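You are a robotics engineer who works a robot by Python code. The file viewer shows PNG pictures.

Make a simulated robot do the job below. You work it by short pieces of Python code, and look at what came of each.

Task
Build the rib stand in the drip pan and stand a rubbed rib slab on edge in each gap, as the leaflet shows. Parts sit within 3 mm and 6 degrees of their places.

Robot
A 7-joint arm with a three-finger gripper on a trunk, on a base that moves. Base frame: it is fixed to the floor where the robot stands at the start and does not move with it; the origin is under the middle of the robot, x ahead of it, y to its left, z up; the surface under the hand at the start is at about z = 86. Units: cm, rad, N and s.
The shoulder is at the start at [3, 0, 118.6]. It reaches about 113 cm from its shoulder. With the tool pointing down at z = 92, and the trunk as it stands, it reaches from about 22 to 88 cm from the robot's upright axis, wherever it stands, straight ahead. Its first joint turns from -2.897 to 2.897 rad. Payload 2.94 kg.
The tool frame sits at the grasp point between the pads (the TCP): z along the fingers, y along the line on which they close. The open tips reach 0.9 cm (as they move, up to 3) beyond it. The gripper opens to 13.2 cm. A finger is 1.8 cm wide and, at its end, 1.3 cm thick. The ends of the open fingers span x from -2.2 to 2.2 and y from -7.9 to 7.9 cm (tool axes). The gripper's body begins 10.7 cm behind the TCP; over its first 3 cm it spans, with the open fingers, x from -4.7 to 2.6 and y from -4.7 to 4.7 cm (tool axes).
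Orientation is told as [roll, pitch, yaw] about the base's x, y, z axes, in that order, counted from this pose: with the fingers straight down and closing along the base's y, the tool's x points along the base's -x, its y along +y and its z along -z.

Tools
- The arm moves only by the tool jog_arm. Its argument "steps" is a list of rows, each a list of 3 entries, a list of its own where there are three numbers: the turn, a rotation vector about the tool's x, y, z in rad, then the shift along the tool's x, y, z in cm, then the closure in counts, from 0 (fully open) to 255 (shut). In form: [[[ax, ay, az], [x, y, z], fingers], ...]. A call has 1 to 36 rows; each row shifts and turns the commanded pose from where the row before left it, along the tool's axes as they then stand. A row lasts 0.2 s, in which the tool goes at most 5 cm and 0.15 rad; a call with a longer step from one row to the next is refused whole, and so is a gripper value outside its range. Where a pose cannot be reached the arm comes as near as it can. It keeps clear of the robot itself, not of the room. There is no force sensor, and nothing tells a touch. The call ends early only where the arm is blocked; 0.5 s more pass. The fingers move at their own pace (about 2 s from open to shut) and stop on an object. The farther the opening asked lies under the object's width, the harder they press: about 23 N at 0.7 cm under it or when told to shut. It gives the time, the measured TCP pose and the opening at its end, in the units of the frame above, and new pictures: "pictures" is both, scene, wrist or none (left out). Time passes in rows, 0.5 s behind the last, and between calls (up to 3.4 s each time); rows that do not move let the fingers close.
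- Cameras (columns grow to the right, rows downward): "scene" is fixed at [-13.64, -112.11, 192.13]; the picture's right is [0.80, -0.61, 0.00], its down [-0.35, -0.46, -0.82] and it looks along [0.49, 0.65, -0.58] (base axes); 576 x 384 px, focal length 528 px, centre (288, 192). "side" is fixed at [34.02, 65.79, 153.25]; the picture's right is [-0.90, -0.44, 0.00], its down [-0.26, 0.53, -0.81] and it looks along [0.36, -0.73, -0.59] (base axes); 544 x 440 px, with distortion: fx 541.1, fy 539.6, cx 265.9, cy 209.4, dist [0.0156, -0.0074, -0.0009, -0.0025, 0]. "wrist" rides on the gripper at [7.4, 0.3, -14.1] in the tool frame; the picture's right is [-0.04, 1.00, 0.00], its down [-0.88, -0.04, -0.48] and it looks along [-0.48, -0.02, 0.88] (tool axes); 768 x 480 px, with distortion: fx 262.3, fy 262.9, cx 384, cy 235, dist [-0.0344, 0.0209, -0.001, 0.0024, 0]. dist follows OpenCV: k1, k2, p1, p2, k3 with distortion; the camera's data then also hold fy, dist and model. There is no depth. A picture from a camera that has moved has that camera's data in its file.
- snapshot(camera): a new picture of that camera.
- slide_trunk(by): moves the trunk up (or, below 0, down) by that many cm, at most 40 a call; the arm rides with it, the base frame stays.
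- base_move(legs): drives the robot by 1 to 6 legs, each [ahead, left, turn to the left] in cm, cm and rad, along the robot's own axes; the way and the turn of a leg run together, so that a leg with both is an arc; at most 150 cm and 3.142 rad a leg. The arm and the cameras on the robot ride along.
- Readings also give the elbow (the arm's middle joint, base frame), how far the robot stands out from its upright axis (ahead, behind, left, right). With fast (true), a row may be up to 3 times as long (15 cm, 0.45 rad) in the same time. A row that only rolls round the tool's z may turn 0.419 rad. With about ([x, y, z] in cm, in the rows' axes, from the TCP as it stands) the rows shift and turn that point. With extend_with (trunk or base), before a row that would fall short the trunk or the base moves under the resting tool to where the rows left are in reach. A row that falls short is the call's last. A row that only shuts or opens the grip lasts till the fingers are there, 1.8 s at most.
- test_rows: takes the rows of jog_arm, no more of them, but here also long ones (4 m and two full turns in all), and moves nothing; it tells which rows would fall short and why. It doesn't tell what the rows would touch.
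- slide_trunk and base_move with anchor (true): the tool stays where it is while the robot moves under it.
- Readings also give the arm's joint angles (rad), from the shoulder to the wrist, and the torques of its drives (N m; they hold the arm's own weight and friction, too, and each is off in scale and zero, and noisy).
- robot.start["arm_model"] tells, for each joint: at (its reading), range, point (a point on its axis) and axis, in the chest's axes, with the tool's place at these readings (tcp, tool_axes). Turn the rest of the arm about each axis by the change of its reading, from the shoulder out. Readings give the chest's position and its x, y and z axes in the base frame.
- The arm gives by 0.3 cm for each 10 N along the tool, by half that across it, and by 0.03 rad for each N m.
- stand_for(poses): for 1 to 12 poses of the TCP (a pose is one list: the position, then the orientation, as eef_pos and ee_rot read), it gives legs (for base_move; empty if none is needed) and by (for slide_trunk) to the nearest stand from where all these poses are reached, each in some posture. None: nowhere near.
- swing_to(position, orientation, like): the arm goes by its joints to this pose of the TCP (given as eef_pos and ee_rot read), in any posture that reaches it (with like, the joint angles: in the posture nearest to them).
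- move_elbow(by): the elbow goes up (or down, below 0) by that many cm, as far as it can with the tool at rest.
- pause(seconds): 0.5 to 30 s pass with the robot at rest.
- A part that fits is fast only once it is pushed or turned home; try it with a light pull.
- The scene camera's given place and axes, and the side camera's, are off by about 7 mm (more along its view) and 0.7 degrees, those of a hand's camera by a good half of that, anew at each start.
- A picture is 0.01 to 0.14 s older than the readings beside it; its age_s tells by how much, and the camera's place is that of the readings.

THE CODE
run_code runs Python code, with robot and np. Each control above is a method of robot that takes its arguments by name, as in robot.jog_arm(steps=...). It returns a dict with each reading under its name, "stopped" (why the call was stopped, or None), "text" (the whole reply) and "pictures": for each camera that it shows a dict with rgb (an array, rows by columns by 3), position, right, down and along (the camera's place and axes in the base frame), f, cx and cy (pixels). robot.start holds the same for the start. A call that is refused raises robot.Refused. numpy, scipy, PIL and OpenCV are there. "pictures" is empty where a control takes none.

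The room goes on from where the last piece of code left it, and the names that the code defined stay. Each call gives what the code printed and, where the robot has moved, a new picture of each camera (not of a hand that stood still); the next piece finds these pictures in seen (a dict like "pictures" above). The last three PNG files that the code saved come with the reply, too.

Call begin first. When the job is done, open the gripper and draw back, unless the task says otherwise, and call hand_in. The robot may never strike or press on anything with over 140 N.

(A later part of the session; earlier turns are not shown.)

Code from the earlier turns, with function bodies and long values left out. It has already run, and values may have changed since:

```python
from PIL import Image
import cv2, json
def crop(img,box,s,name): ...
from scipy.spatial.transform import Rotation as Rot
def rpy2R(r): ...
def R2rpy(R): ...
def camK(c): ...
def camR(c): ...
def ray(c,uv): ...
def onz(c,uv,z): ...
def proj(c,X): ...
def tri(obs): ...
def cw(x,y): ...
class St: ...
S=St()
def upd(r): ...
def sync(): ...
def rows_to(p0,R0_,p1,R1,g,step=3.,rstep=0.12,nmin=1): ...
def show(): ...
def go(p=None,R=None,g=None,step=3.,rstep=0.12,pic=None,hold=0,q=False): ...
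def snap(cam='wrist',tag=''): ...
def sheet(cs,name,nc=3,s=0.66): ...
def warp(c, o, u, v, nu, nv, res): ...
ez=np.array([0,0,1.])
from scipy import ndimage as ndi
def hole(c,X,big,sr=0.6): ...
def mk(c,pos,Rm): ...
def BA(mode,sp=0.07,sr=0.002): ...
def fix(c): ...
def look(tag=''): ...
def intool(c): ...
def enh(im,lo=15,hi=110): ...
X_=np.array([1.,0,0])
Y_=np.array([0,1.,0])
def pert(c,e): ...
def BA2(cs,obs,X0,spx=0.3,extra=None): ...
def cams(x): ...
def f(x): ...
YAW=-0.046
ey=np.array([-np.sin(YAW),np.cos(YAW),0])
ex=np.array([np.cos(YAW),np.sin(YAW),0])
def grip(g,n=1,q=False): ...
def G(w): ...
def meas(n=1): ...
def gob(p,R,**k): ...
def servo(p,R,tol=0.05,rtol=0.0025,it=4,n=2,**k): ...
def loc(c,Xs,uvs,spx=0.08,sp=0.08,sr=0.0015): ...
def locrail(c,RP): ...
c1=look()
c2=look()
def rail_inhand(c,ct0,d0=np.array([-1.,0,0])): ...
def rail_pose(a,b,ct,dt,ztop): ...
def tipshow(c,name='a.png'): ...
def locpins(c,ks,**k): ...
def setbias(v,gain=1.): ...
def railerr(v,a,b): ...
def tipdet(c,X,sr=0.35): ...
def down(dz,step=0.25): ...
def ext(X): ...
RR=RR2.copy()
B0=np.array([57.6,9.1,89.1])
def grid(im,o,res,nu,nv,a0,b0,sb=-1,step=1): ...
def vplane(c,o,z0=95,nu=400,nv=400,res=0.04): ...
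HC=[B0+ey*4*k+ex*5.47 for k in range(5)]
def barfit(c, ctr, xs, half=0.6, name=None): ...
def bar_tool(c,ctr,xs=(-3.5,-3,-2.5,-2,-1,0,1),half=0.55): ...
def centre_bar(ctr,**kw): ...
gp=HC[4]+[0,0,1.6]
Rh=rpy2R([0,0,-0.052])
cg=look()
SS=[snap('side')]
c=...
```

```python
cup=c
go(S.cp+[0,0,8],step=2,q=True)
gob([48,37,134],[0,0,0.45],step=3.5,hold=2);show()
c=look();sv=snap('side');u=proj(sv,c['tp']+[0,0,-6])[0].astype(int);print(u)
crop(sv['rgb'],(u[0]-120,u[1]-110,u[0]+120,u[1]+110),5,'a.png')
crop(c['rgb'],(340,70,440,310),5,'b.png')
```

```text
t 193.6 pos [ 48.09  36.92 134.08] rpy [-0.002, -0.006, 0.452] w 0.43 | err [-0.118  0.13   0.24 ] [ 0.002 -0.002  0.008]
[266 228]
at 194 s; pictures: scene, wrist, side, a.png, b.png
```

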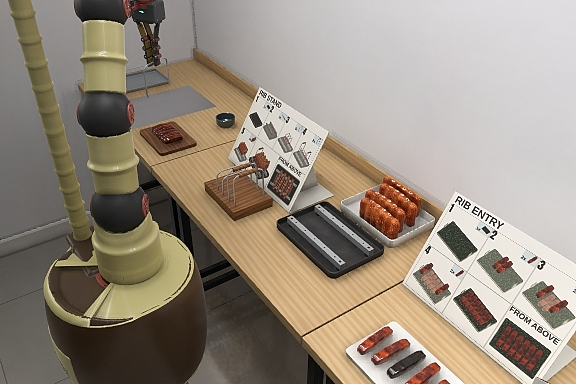

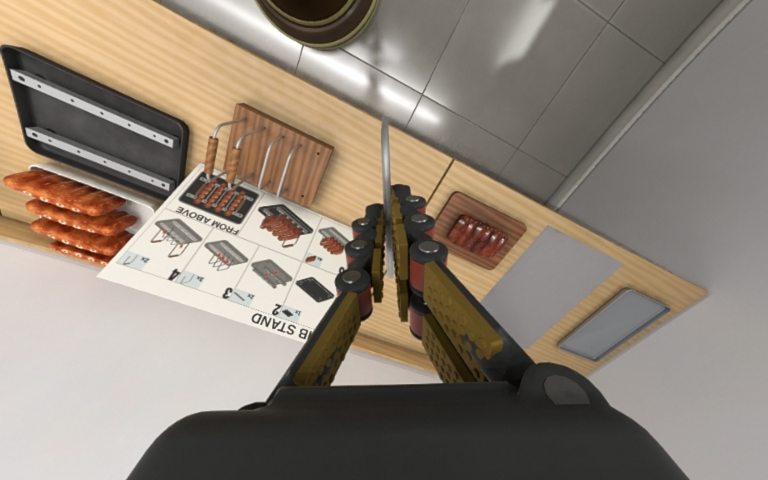

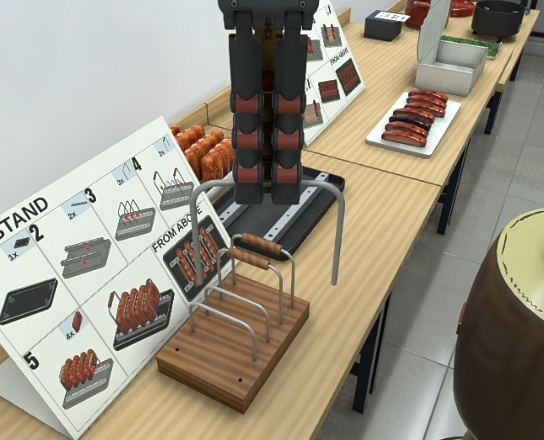

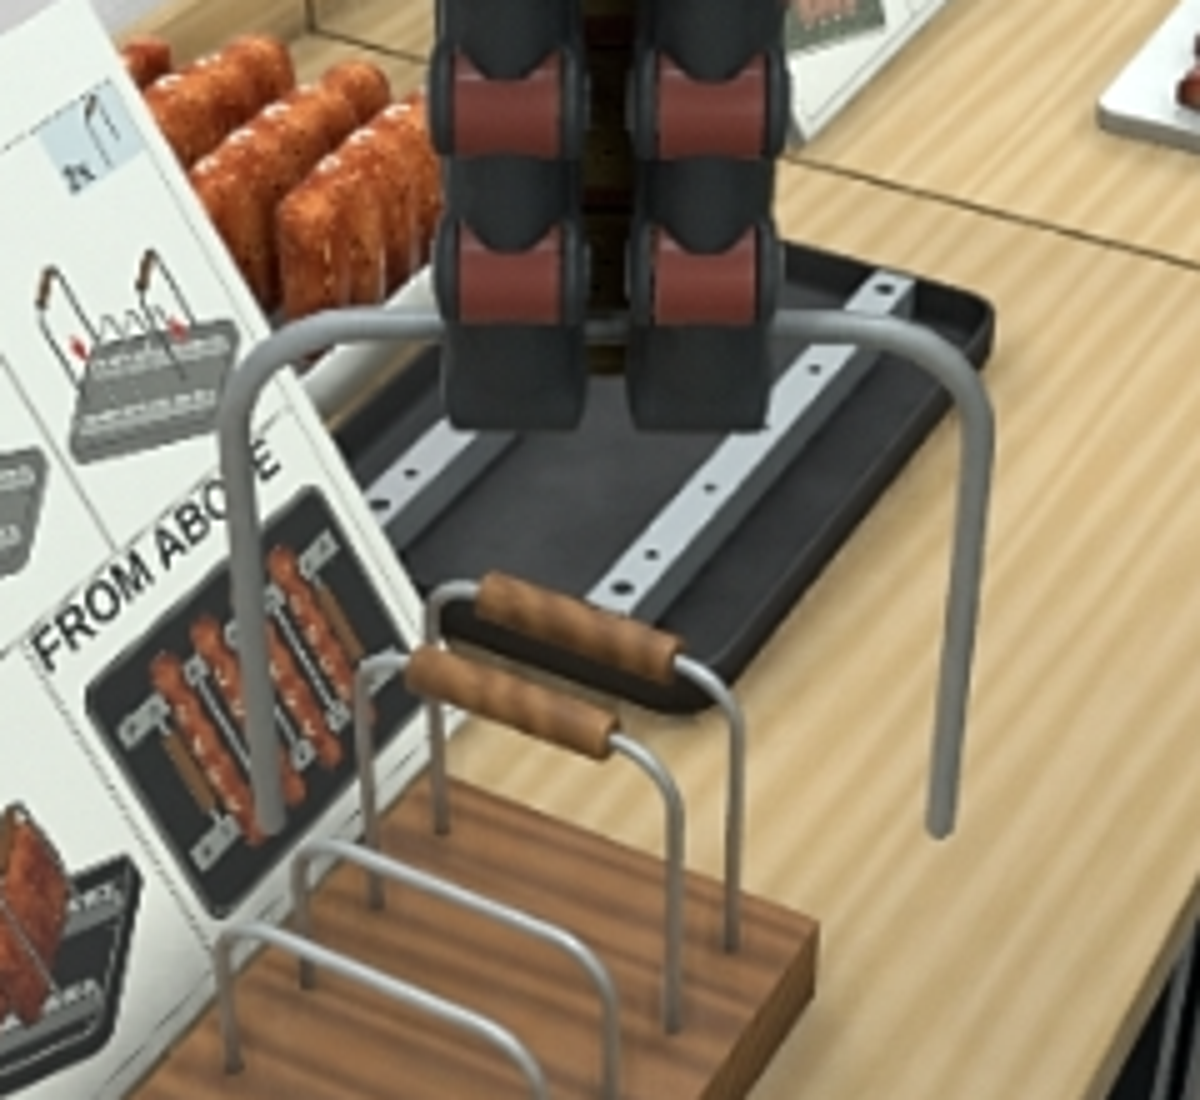

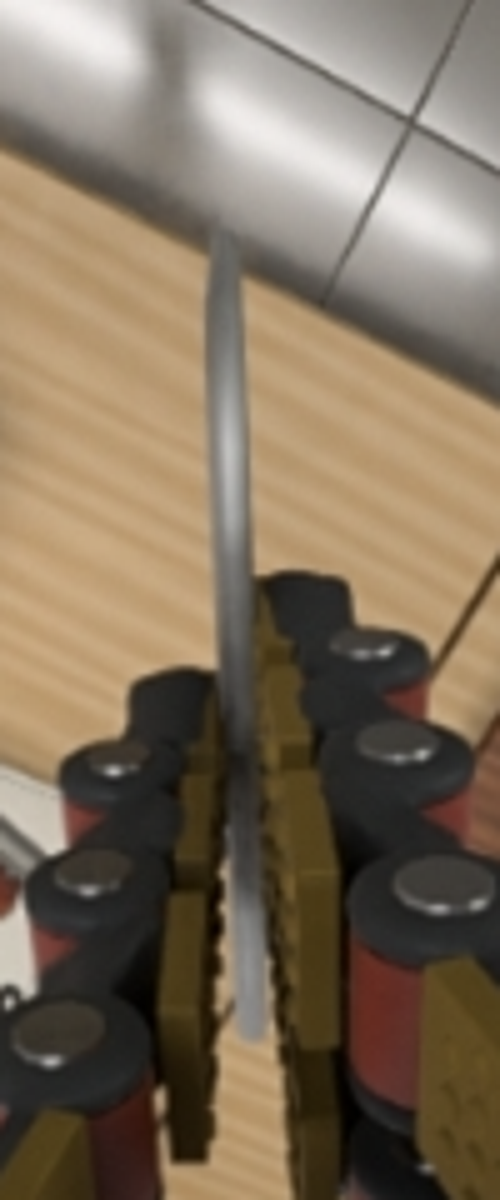

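```python
im,_=warp(sv,c['tp']+c['tR']@[0,0,6],c['tR'][:,0],c['tR'][:,2],750,750,0.02)
Image.fromarray(grid(im,None,0.02,750,750,0,6,sb=1)).save('a.png')
gob([55,5,116],[0,0,YAW],step=4);gob([55,-18,103],[0,0,YAW],step=4,hold=2)
c=look();t=intool(c)
# view in the tool frame at the tip's depth and at the bar's depth
a=warp(t,[5.5,0,11.3],Y_,-X_,300,400,0.01)[0];b=warp(t,[0,0,1.6],Y_,-X_,150,800,0.02)[0]
a=grid(a,None,0.01,300,400,0,5.5,sb=-1,step=0.5);b=grid(b,None,0.02,150,800,0,0,sb=-1)
Image.fromarray(np.hstack([cv2.resize(a,None,fx=2,fy=2),b])).save('b.png')
```

```text
at 199 s; pictures: scene, wrist, side, a.png, b.png
```

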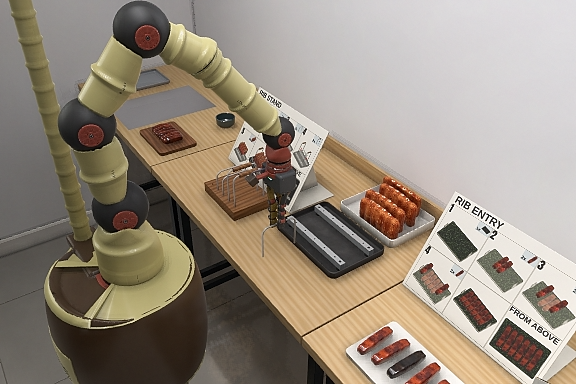

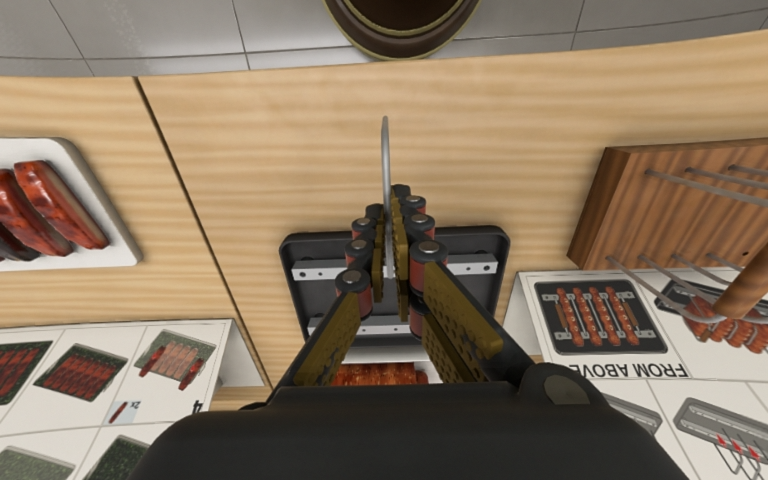

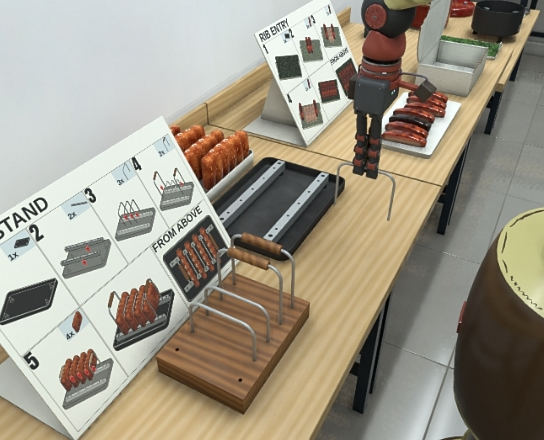

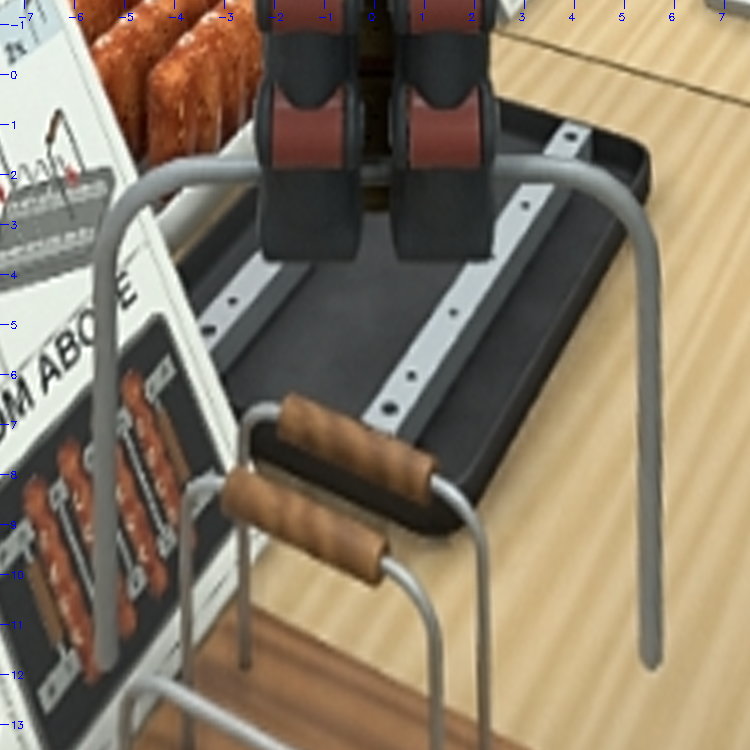

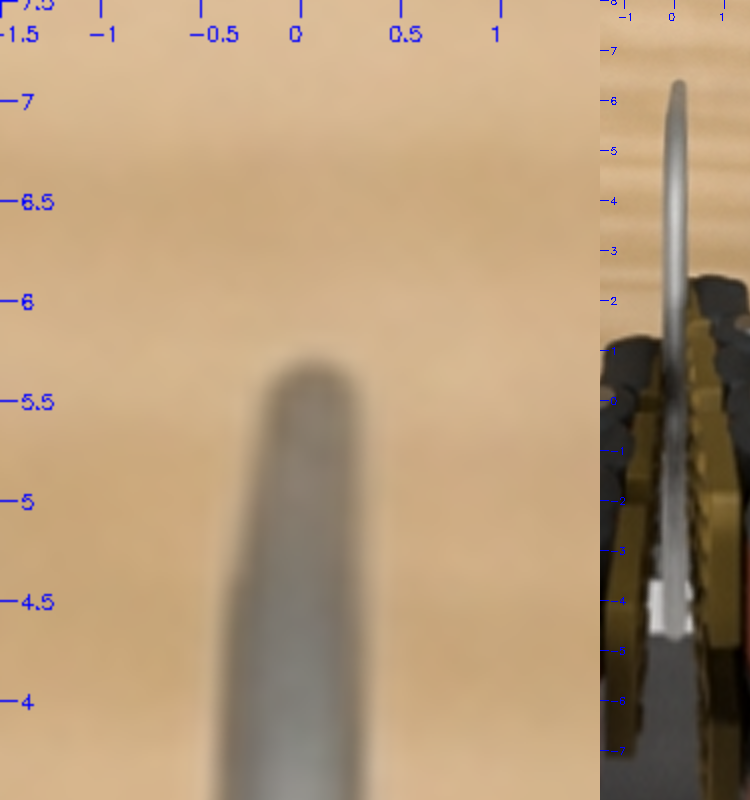

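```python
def tip_tool(c,zt,x0=5.5,name=None):
    t=intool(c);res=0.01
    im,Gd=warp(t,[x0,0,zt-0.3],Y_,-X_,241,301,res);f=im.astype(float);s=(f[...,0]-f[...,2]);s=ndi.gaussian_filter(s,2)
    hi=np.median(s[:60]);lo=np.percentile(s[150:210,80:160],8);m=np.clip((hi-s)/(hi-lo),0,1.2)
    y0=int(np.argmax(ndi.uniform_filter1d(m[150:200].mean(0),30)))
    col=m[:,y0-6:y0+7].mean(1);j=np.argmax(col>0.5)
    pr=np.clip((m[j+18:j+38].mean(0)-0.25)/0.5,0,1);pr[np.abs(np.arange(241)-y0)>45]=0
    yc=(pr*Gd[0,:,1]).sum()/pr.sum();xe=Gd[j,0,0]
    T=np.array([xe-0.23,yc,zt]);print('tip in tool',T,'w',pr.sum()*res,'contrast',round(hi-lo))
    if name:
        cv2.circle(im,(int(120+yc/res),int(j+23)),24,(255,0,0),1);Image.fromarray(cv2.resize(im,None,fx=2,fy=2)).save(name)
    return T
def hoop_model(T,legdir,slope=0.003):
    d=np.array([1,slope,0.]);d-=legdir*(d@legdir);d/=np.linalg.norm(d)
    return np.array([T,T-11.0*d]),legdir
def hoop_pose(k,TT,legdir,h):
    a,b=RR[k],RR[7+k];u=(b-a)*[1,1,0];u/=np.linalg.norm(u);d=TT[1]-TT[0];d/=np.linalg.norm(d)
    R=Rot.align_vectors([u,-ez],[d,legdir],weights=[1e3,1])[0].as_matrix()
    return (a+b)/2+[0,0,h]-R@TT.mean(0),R
def hooperr(k,c=None,pr=True):
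    c=c or look();v=locrail(c,RRs(k));e=v['tp']+TT@v['tR'].T-RR[[k,7+k]]
    if pr: print('tips-holes',e[0],e[1],'n',v['n'],round(v['rms'],2),'lagz %.2f'%(v['tp'][2]-S.cp[2]),'tq',S.r['joint torques'][1:3])
    return v,e
USED=set()
def locrail(c,RP):
    Xs=[];uv=[]
    for k,X in enumerate(RP):
        if np.isnan(X[0]): continue
        h=hole(c,X,k%7 in(0,6),0.35)
        if h and abs(h[1]-(0.84 if k%7 in(0,6) else 0.52))<0.07: Xs.append(X);uv.append(h[0])
    d=loc(c,np.array(Xs),np.array(uv),sp=0.08,sr=0.002);d['n']=len(Xs);return d
def RRs(k):
    X=RR.copy()
    for j in USED|{k}: X[j]=np.nan;X[7+j]=np.nan
    return X
T=tip_tool(c,11.6,name='a.png')
ld=cg['tR'].T@-ez;print(ld);ld[1]=(T[1]-0.015)/10;ld/=np.linalg.norm(ld)
TT,ld=hoop_model(T,ld);print(TT)
K=2
p,R=hoop_pose(K,TT,ld,1.0);print(p,R2rpy(R))
gob([p[0],p[1],104],R,step=3);gob(p,R,step=1,hold=1)
v,e=hooperr(K)
crop(v['rgb'],(250,60,520,330),4,'b.png')
```

```text
tip in tool [ 5.44   0.061 11.6  ] w 0.4968477371283961 contrast 47
[0.002 0.    1.   ]
[[ 5.44   0.061 11.6  ]
 [-5.56   0.028 11.617]]
[ 73.585 -23.825 101.731] [-0.005 -0.002 -0.044]
tips-holes [0.226 0.03  1.118] [0.228 0.011 1.137] n 11 0.06 lagz 0.29 tq [-26.15, -22.95]
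at 203 s; pictures: scene, wrist, side, a.png, b.png
```

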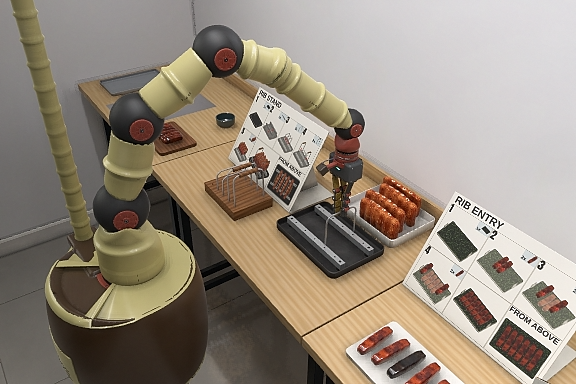

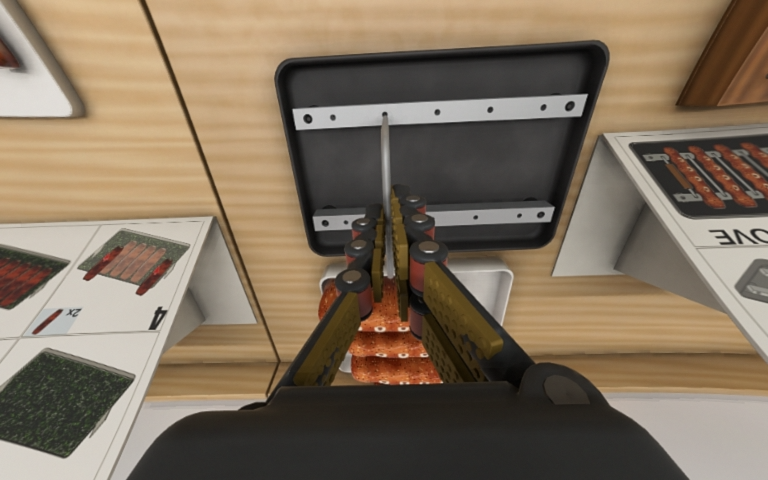

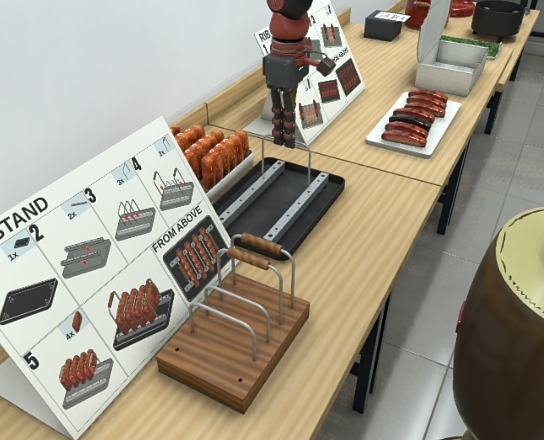

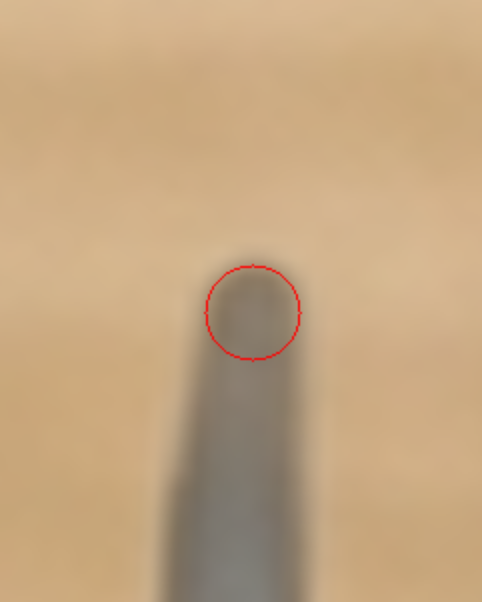

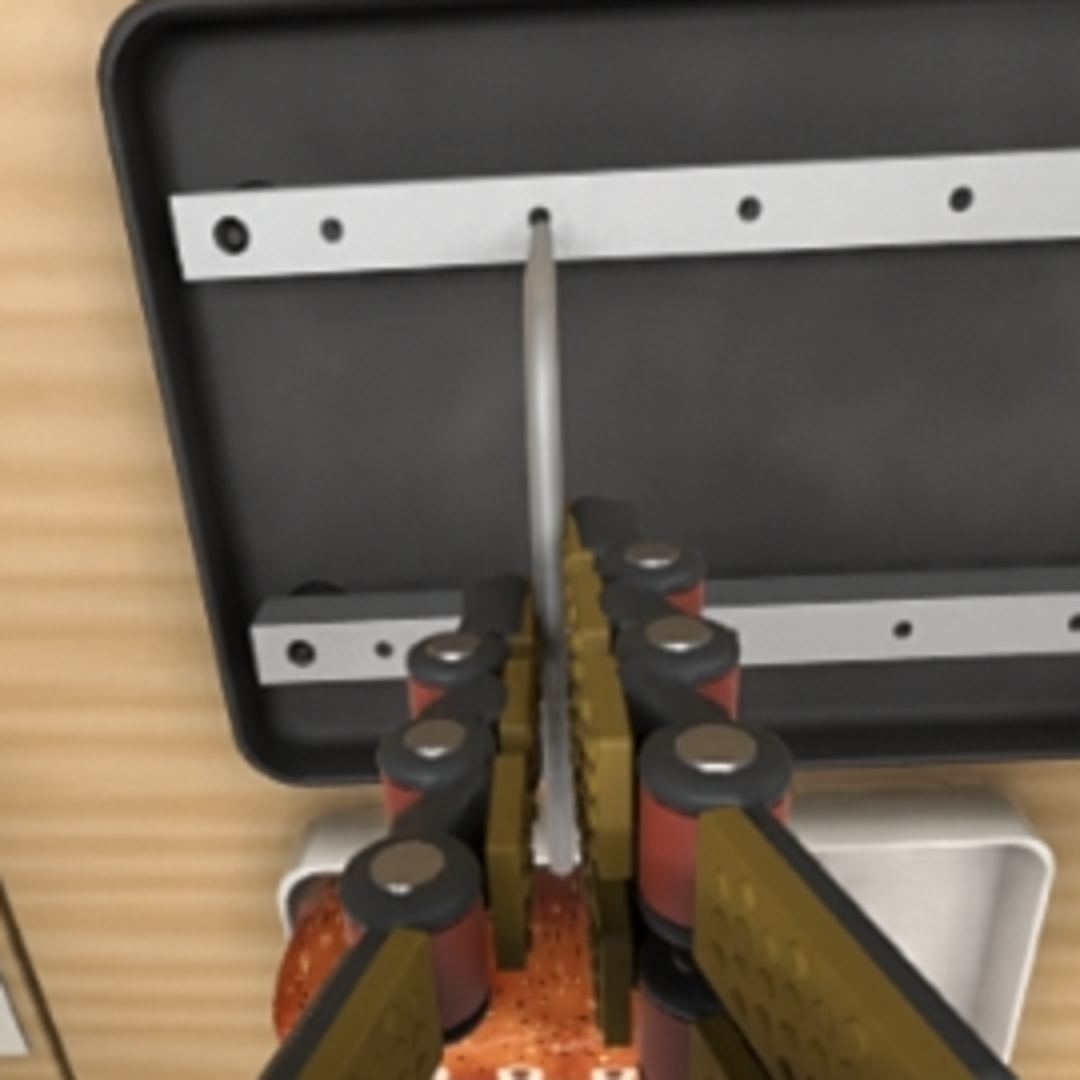

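```python
TT=TT+[0.025,0,0]
def align(k,h,tol=0.045,it=10):
    v,e=hooperr(k)
    for i in range(it):
        em=e.mean(0)-[0,0,h];dy=((e[1]-e[0])@ey)/11
        if np.abs(e[:,:2]).max()<tol and abs(em[2])<0.15: return v,e,True
        gain=0.7 if np.abs(em[:2]).max()<0.15 else 0.9
        d=-gain*em; 
        if abs(em[2])<0.1: d[2]=0
        go(S.cp+d,Rot.from_rotvec([0,0,-0.6*dy*(abs(dy)>0.003)]).as_matrix()@S.cR,step=0.5,hold=1,q=True)
        v,e=hooperr(k)
    return v,e,False
v,e,ok=align(K,0.3);print(ok)
if ok:
    for dz in(0.25,0.25,0.25):
        go(S.cp-[0,0,dz],step=0.13,hold=1,q=True);v,e=hooperr(K)
        if v['tp'][2]-S.cp[2]>0.5: break
crop(v['rgb'],(330,80,440,190),8,'b.png')
```

```text
tips-holes [0.201 0.031 1.118] [0.203 0.012 1.137] n 11 0.06 lagz 0.29 tq [-26.15, -22.95]
tips-holes [0.051 0.013 0.266] [ 0.054 -0.008  0.267] n 11 0.05 lagz 0.17 tq [-26.04, -22.65]
tips-holes [ 0.043 -0.01   0.228] [ 0.045 -0.032  0.232] n 11 0.05 lagz 0.13 tq [-26.66, -22.94]
True
tips-holes [ 0.019 -0.049  0.135] [ 0.021 -0.069  0.143] n 11 0.06 lagz 0.29 tq [-26.56, -22.95]
tips-holes [ 0.034  0.006 -0.171] [ 0.036 -0.016 -0.186] n 11 0.07 lagz 0.23 tq [-27.0, -22.46]
tips-holes [ 0.024 -0.004 -0.508] [ 0.026 -0.029 -0.513] n 11 0.07 lagz 0.14 tq [-26.74, -23.36]
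at 207 s; pictures: scene, wrist, side, b.png
```

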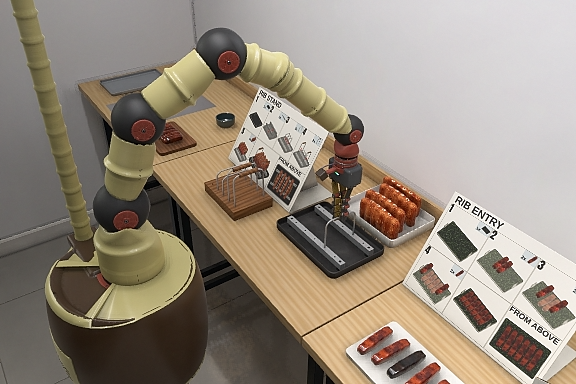

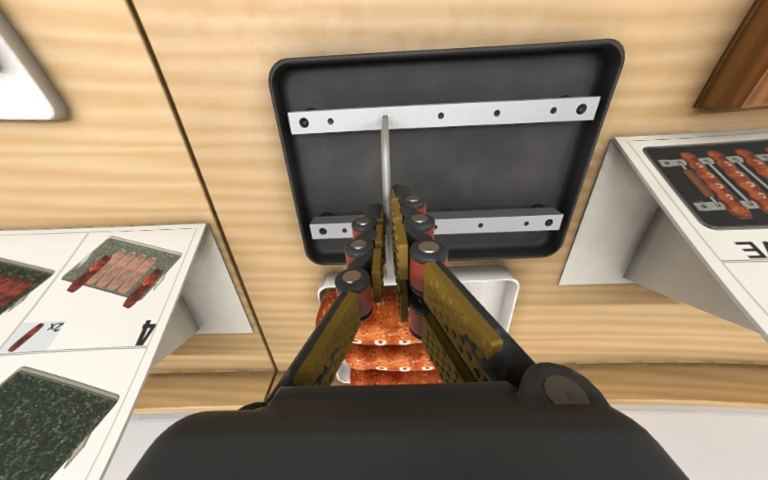

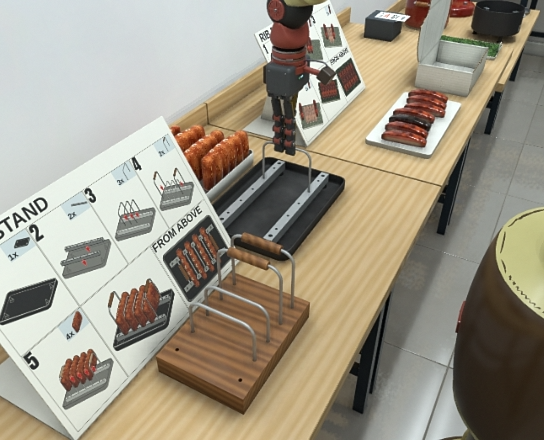

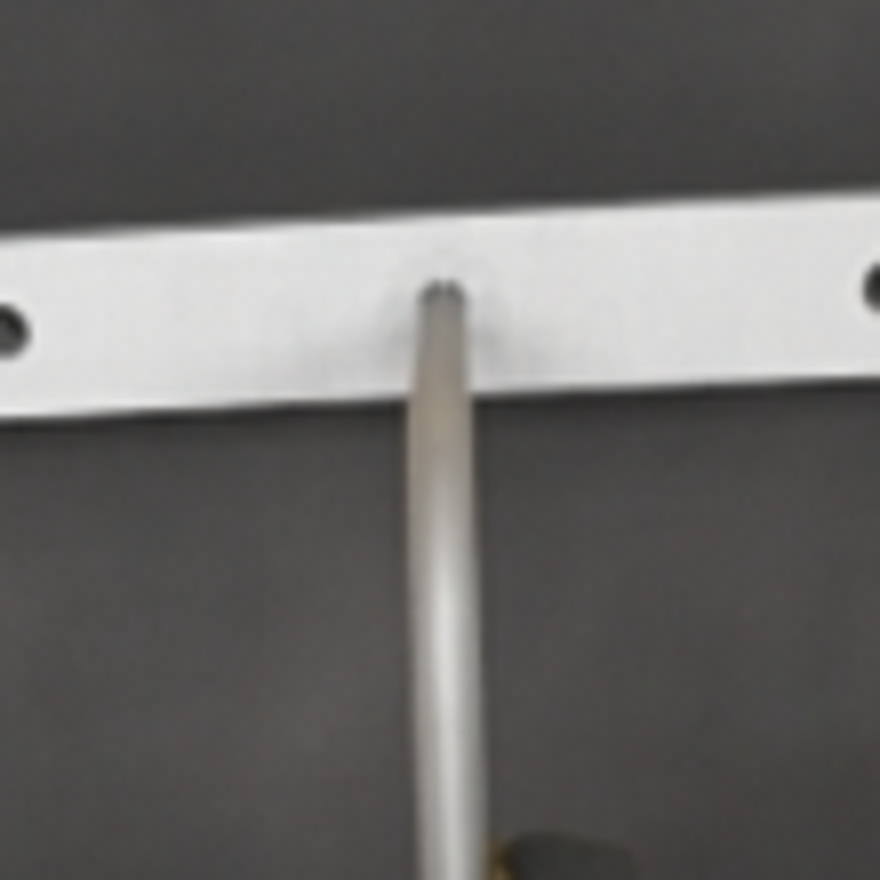

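```python
for i in range(9):
    dz=0.45 if e[:,2].mean()>-2.2 else 0.25
    go(S.cp-[0,0,dz]-0.5*e.mean(0)*[1,1,0],step=0.15,hold=1,q=True);v,e=hooperr(K)
    if v['tp'][2]-S.cp[2]>0.55 or e[:,2].mean()<-3.1: break
crop(v['rgb'],(330,80,440,300),5,'b.png')
```

```text
tips-holes [ 0.029 -0.068 -0.904] [ 0.03  -0.098 -0.879] n 11 0.09 lagz 0.21 tq [-26.79, -22.99]
tips-holes [ 0.03  -0.008 -1.273] [ 0.031 -0.052 -1.266] n 11 0.12 lagz 0.28 tq [-26.62, -23.08]
tips-holes [ 0.042  0.01  -1.699] [ 0.042 -0.033 -1.635] n 11 0.12 lagz 0.34 tq [-24.84, -21.77]
tips-holes [ 0.046  0.015 -1.704] [ 0.046 -0.033 -1.638] n 11 0.12 lagz 0.78 tq [-20.71, -16.96]
at 211 s; pictures: scene, wrist, side, b.png
```

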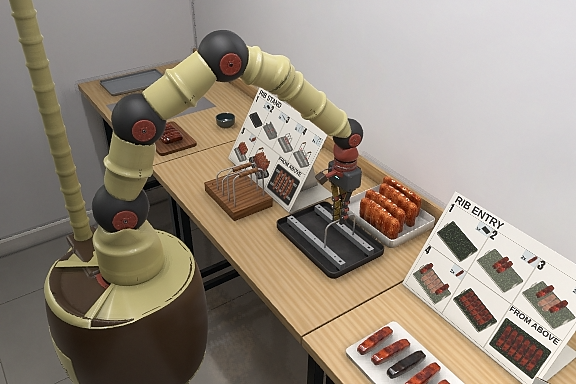

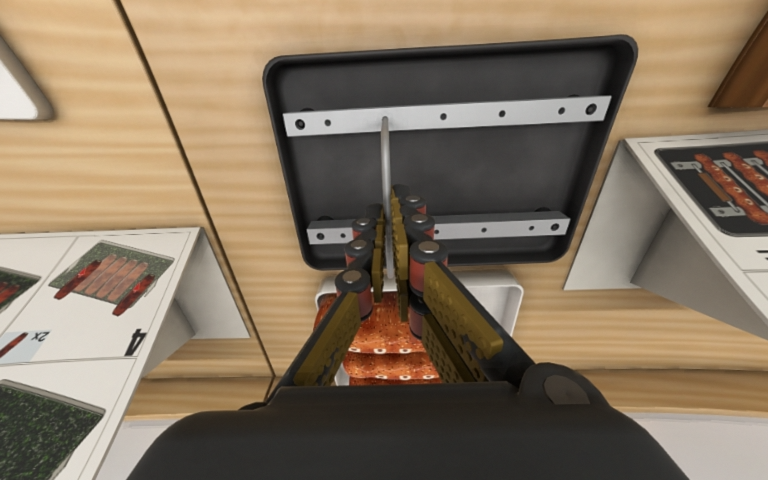

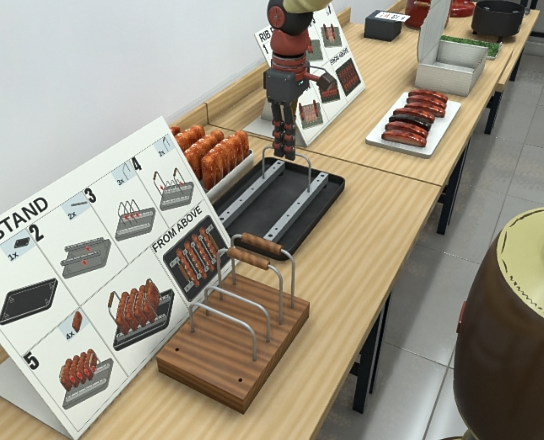

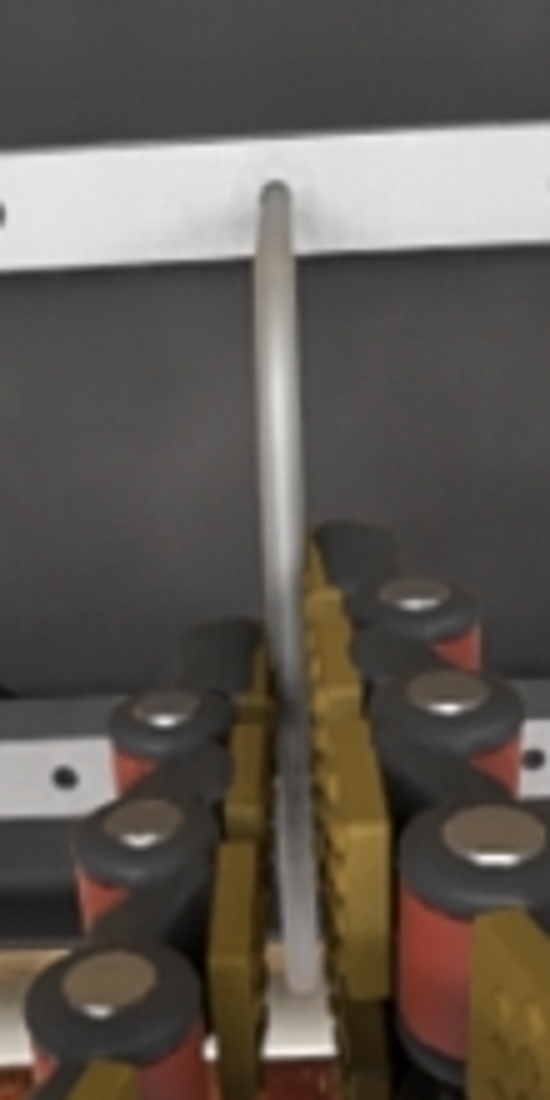

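```python
Image.fromarray(np.hstack([cv2.resize(x_['rgb'][0:100,350:410],None,fx=8,fy=8,interpolation=cv2.INTER_CUBIC) for x_ in (c1,c2)])).save('a.png')
go(S.cp+[0,0,0.55],step=0.3,hold=1,q=True);v,e=hooperr(K)
grip(G(1.8),2)
go(S.cp+[0,0,2.5],step=0.8,hold=1,q=True);USED.add(K)
go(S.cp+[0,0,4],step=2,q=True)
gob([71,-8,107],[0,0,YAW],hold=1)
v=locrail(look(),RRs(K));print(v['n'],v['rms'])
o=(RR[K]+RR[7+K])/2
Image.fromarray(vplane(v,o,95,800,800,0.02)).save('b.png')
```

```text
tips-holes [ 0.045  0.021 -1.694] [ 0.045 -0.026 -1.636] n 11 0.12 lagz 0.24 tq [-25.81, -21.5]
t 212.9 pos [ 73.57 -23.82  99.14] rpy [-0.002, -0.005, -0.047] w 1.8 | err [0.059 0.165 0.314] [0.003 0.001 0.004]
9 0.06522924438698345
at 217 s; pictures: scene, wrist, side, a.png, b.png
```

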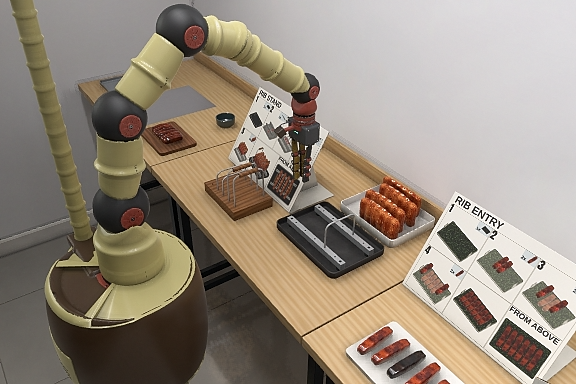

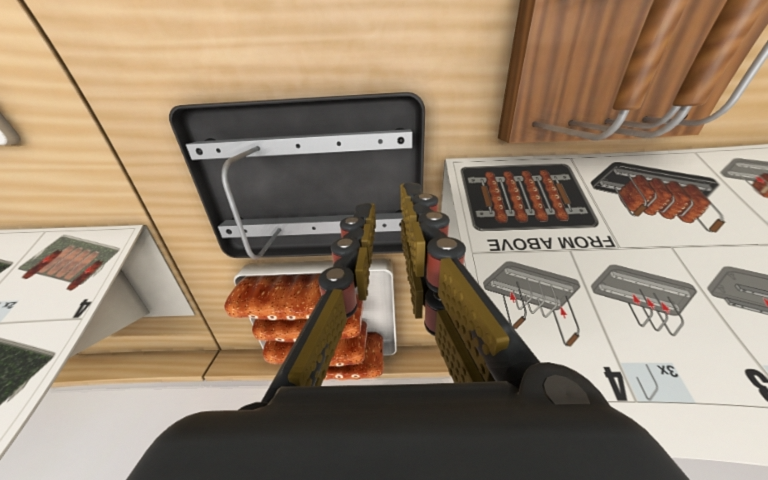

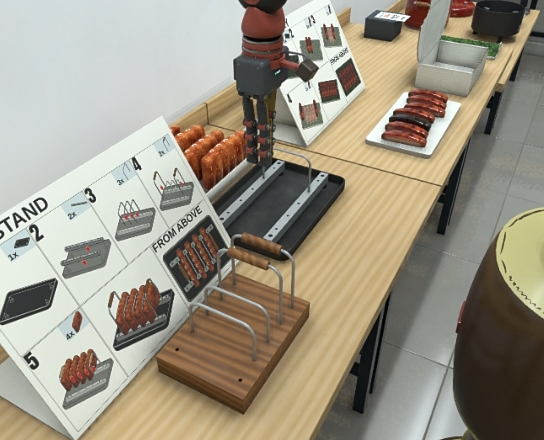

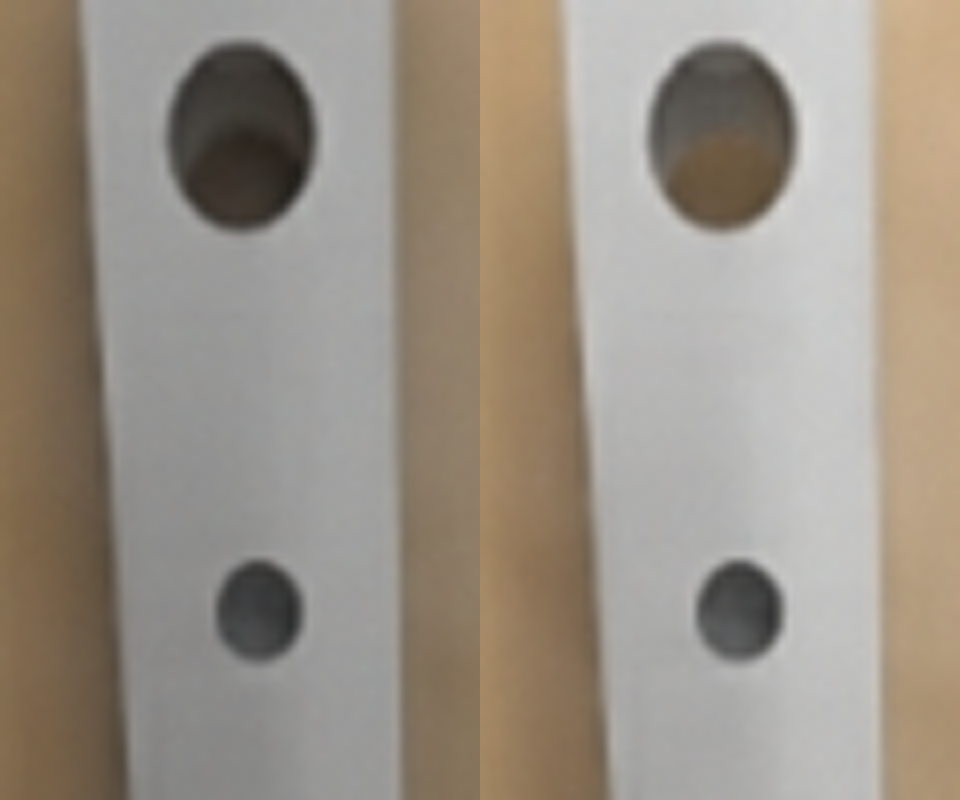

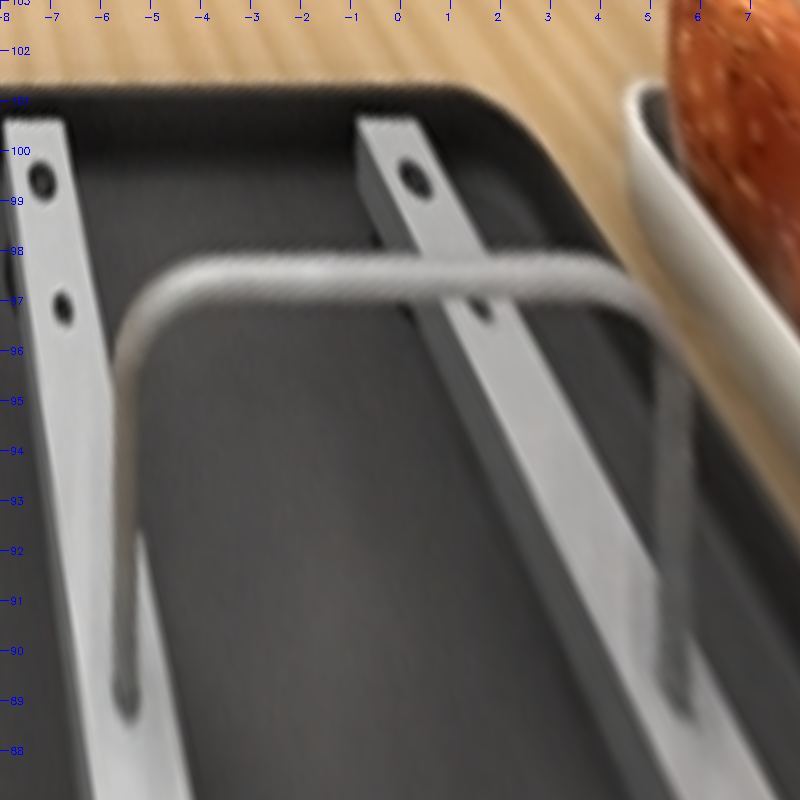

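```python
def pick_hoop(j,w=1.6,half=0.55):
    global cg
    S.g=G(w);gp=HC[j]+[0,0,1.6]
    gob([S.cp[0]-5,S.cp[1],110],Rh);gob([gp[0],gp[1],110],Rh,step=4);gob(gp+[0,0,3],Rh,step=2,hold=1)
    c=look();o=barfit(c,HC[j],[-3.5,-3,-2.5,-2,-1,0],half+0.1);print(o.T);HC[j]=HC[j]+ey*o[:,0].mean();setbias(c)
    gp=HC[j]+[0,0,1.6];gob(gp+[0,0,1.6],Rh,step=1,hold=1)
    c=look();b,k,z,d=bar_tool(c,HC[j],half=half);print(b,k,z,d);assert abs(b)<0.3
    go(S.cp+c['tR']@np.array([0,0.8*b,0])-[0,0,c['tp'][2]-gp[2]],step=0.5,hold=1,q=True);c=centre_bar(HC[j],half=half)
    b,k,z,d=bar_tool(c,HC[j],half=half);assert abs(b)<0.1
    grip(255,3);cg=look()
    for dz in(0.6,1.2,1.4): c=down(-dz,0.3)
    go(S.cp+[0,0,2],step=1,q=True)
def carry_measure(zt,L):
    global TT,ld,T
    gob([S.cp[0]-2,S.cp[1],103.5+zt],Rh,step=2.5);gob([55,-5,103.5+zt],[0,0,YAW],step=4);gob([54,-16,92+zt],[0,0,YAW],step=3,hold=2)
    c=look();T=tip_tool(c,zt,name='a.png')+[0.025,0,0]
    ld=cg['tR'].T@-ez;print(ld);ld[1]=(T[1]-0.015)/L;ld/=np.linalg.norm(ld)
    TT,ld=hoop_model(T,ld);print(TT);return c
HC[3]=HC[3]-0.1*ey
pick_hoop(3)
c=carry_measure(cg['tp'][2]-86.37,10)
```

```text
[[0.098 0.095 0.092 0.088 0.089 0.108]
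 [0.509 0.518 0.53  0.538 0.539 0.535]]
0.02229073529903017 -0.005747551664468018 3.2602074601414266 0.5033913854455945
bar y 0.179 slope -0.0033 z 1.54 d 0.49 x 0.24 [-0.003 -0.001 -0.05 ]
bar y 0.053 slope -0.0056 z 1.53 d 0.50 x 0.07 [-0.003 -0.003 -0.051]
bar y -0.023 slope -0.0063 z 1.53 d 0.50 x -0.03 [-0.003 -0.002 -0.05 ]
bar y -0.020 slope 0.0012 z 1.50 d 0.50 x -0.08 [ 0.     0.007 -0.044]
t 228.3 pos [63.57 20.88 97.81] rpy [-0.003, 0.002, -0.046] w 0.44 | err [-0.088  0.123  0.312] [-0.005  0.004  0.   ]
z [63.55 20.9  98.38] lag [-0.1   0.14  0.29] [-2.  0. -1.] tq [0.64, -25.16, -21.89, -10.16, 0.0, 0.11, -0.12] w 0.44
z [63.57 21.   99.51] lag [-0.09  0.24  0.21] [-2.  2.  1.] tq [0.33, -25.51, -22.51, -10.53, -0.1, 0.07, -0.12] w 0.44
z [ 63.68  21.05 100.88] lag [0.02 0.29 0.18] [-1.  3.  3.] tq [0.99, -25.46, -22.18, -10.48, -0.08, -0.06, -0.03] w 0.44
tip in tool [ 5.46  -0.106 11.395] w 0.4528838891296977 contrast 48
[-0.003  0.002  1.   ]
[[ 5.485 -0.106 11.395]
 [-5.515 -0.139 11.362]]
at 238 s; pictures: scene, wrist, side, a.png
```

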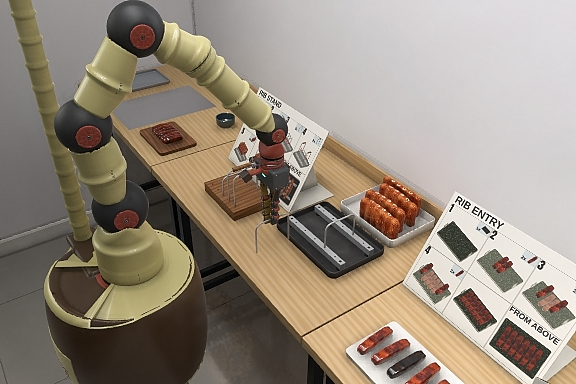

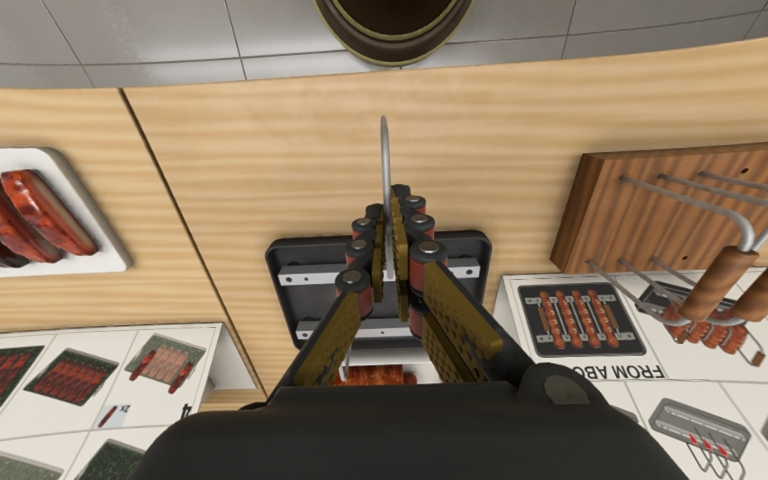

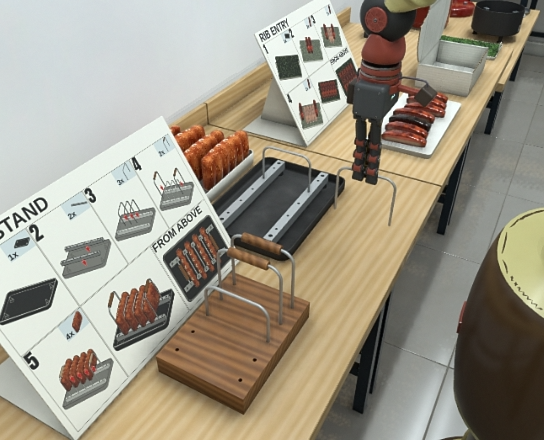

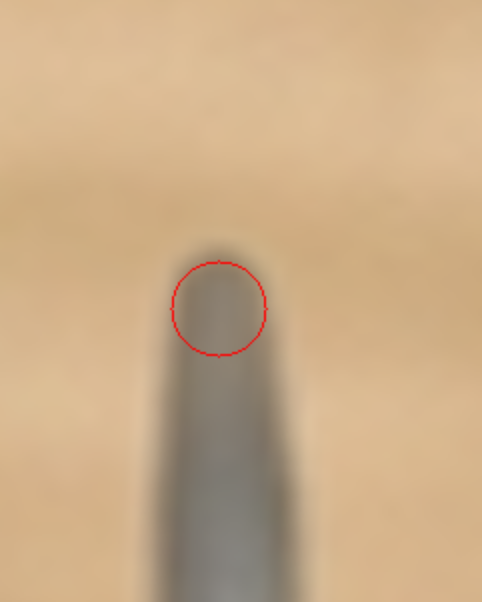

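```python
TT=TT+[0.035,0,0]
def start_hoop(k,hz=10):
    p,R=hoop_pose(k,TT,ld,1.0)
    gob([S.cp[0],p[1],p[2]+hz],R,step=3);gob(p+[0,0,hz],R,step=3);gob(p,R,step=1.2,hold=1)
    v,e,ok=align(k,0.3,it=12);print(ok)
    if ok:
        for dz in(0.25,0.25,0.25,0.25):
            go(S.cp-[0,0,dz]-0.5*e.mean(0)*[1,1,0],step=0.13,hold=1,q=True);v,e=hooperr(k)
            if v['tp'][2]-S.cp[2]>0.5 or e[:,2].mean()<-0.5: break
    crop(v['rgb'],(330,80,440,300),5,'b.png');return v,e
K=3;v,e=start_hoop(K)
```

```text
tips-holes [ 0.192 -0.369  0.681] [ 0.192 -0.379  0.7  ] n 9 0.14 lagz 0.08 tq [-26.81, -22.76]
tips-holes [0.047 0.073 0.394] [0.047 0.063 0.406] n 9 0.11 lagz 0.14 tq [-26.85, -22.73]
tips-holes [0.024 0.082 0.318] [0.024 0.074 0.33 ] n 9 0.12 lagz 0.13 tq [-26.64, -22.81]
tips-holes [0.09  0.012 0.342] [0.09  0.007 0.357] n 9 0.1 lagz 0.16 tq [-26.23, -22.87]
tips-holes [0.078 0.016 0.34 ] [0.078 0.01  0.355] n 9 0.11 lagz 0.16 tq [-26.16, -22.86]
tips-holes [-0.025 -0.059  0.371] [-0.024 -0.066  0.385] n 9 0.11 lagz 0.19 tq [-25.84, -22.94]
tips-holes [0.014 0.011 0.284] [0.014 0.005 0.298] n 9 0.12 lagz 0.10 tq [-26.69, -22.64]
True
tips-holes [-0.035  0.012  0.078] [-0.035  0.004  0.085] n 9 0.12 lagz 0.14 tq [-26.43, -22.88]
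tips-holes [-0.069  0.041 -0.093] [-0.069  0.036 -0.063] n 9 0.11 lagz 0.23 tq [-25.56, -22.32]
tips-holes [-0.043 -0.013 -0.455] [-0.044 -0.029 -0.422] n 9 0.13 lagz 0.12 tq [-26.56, -22.83]
tips-holes [ 0.015  0.02  -0.637] [ 0.015  0.01  -0.652] n 9 0.11 lagz 0.16 tq [-26.89, -23.38]
at 251 s; pictures: scene, wrist, side, b.png
```

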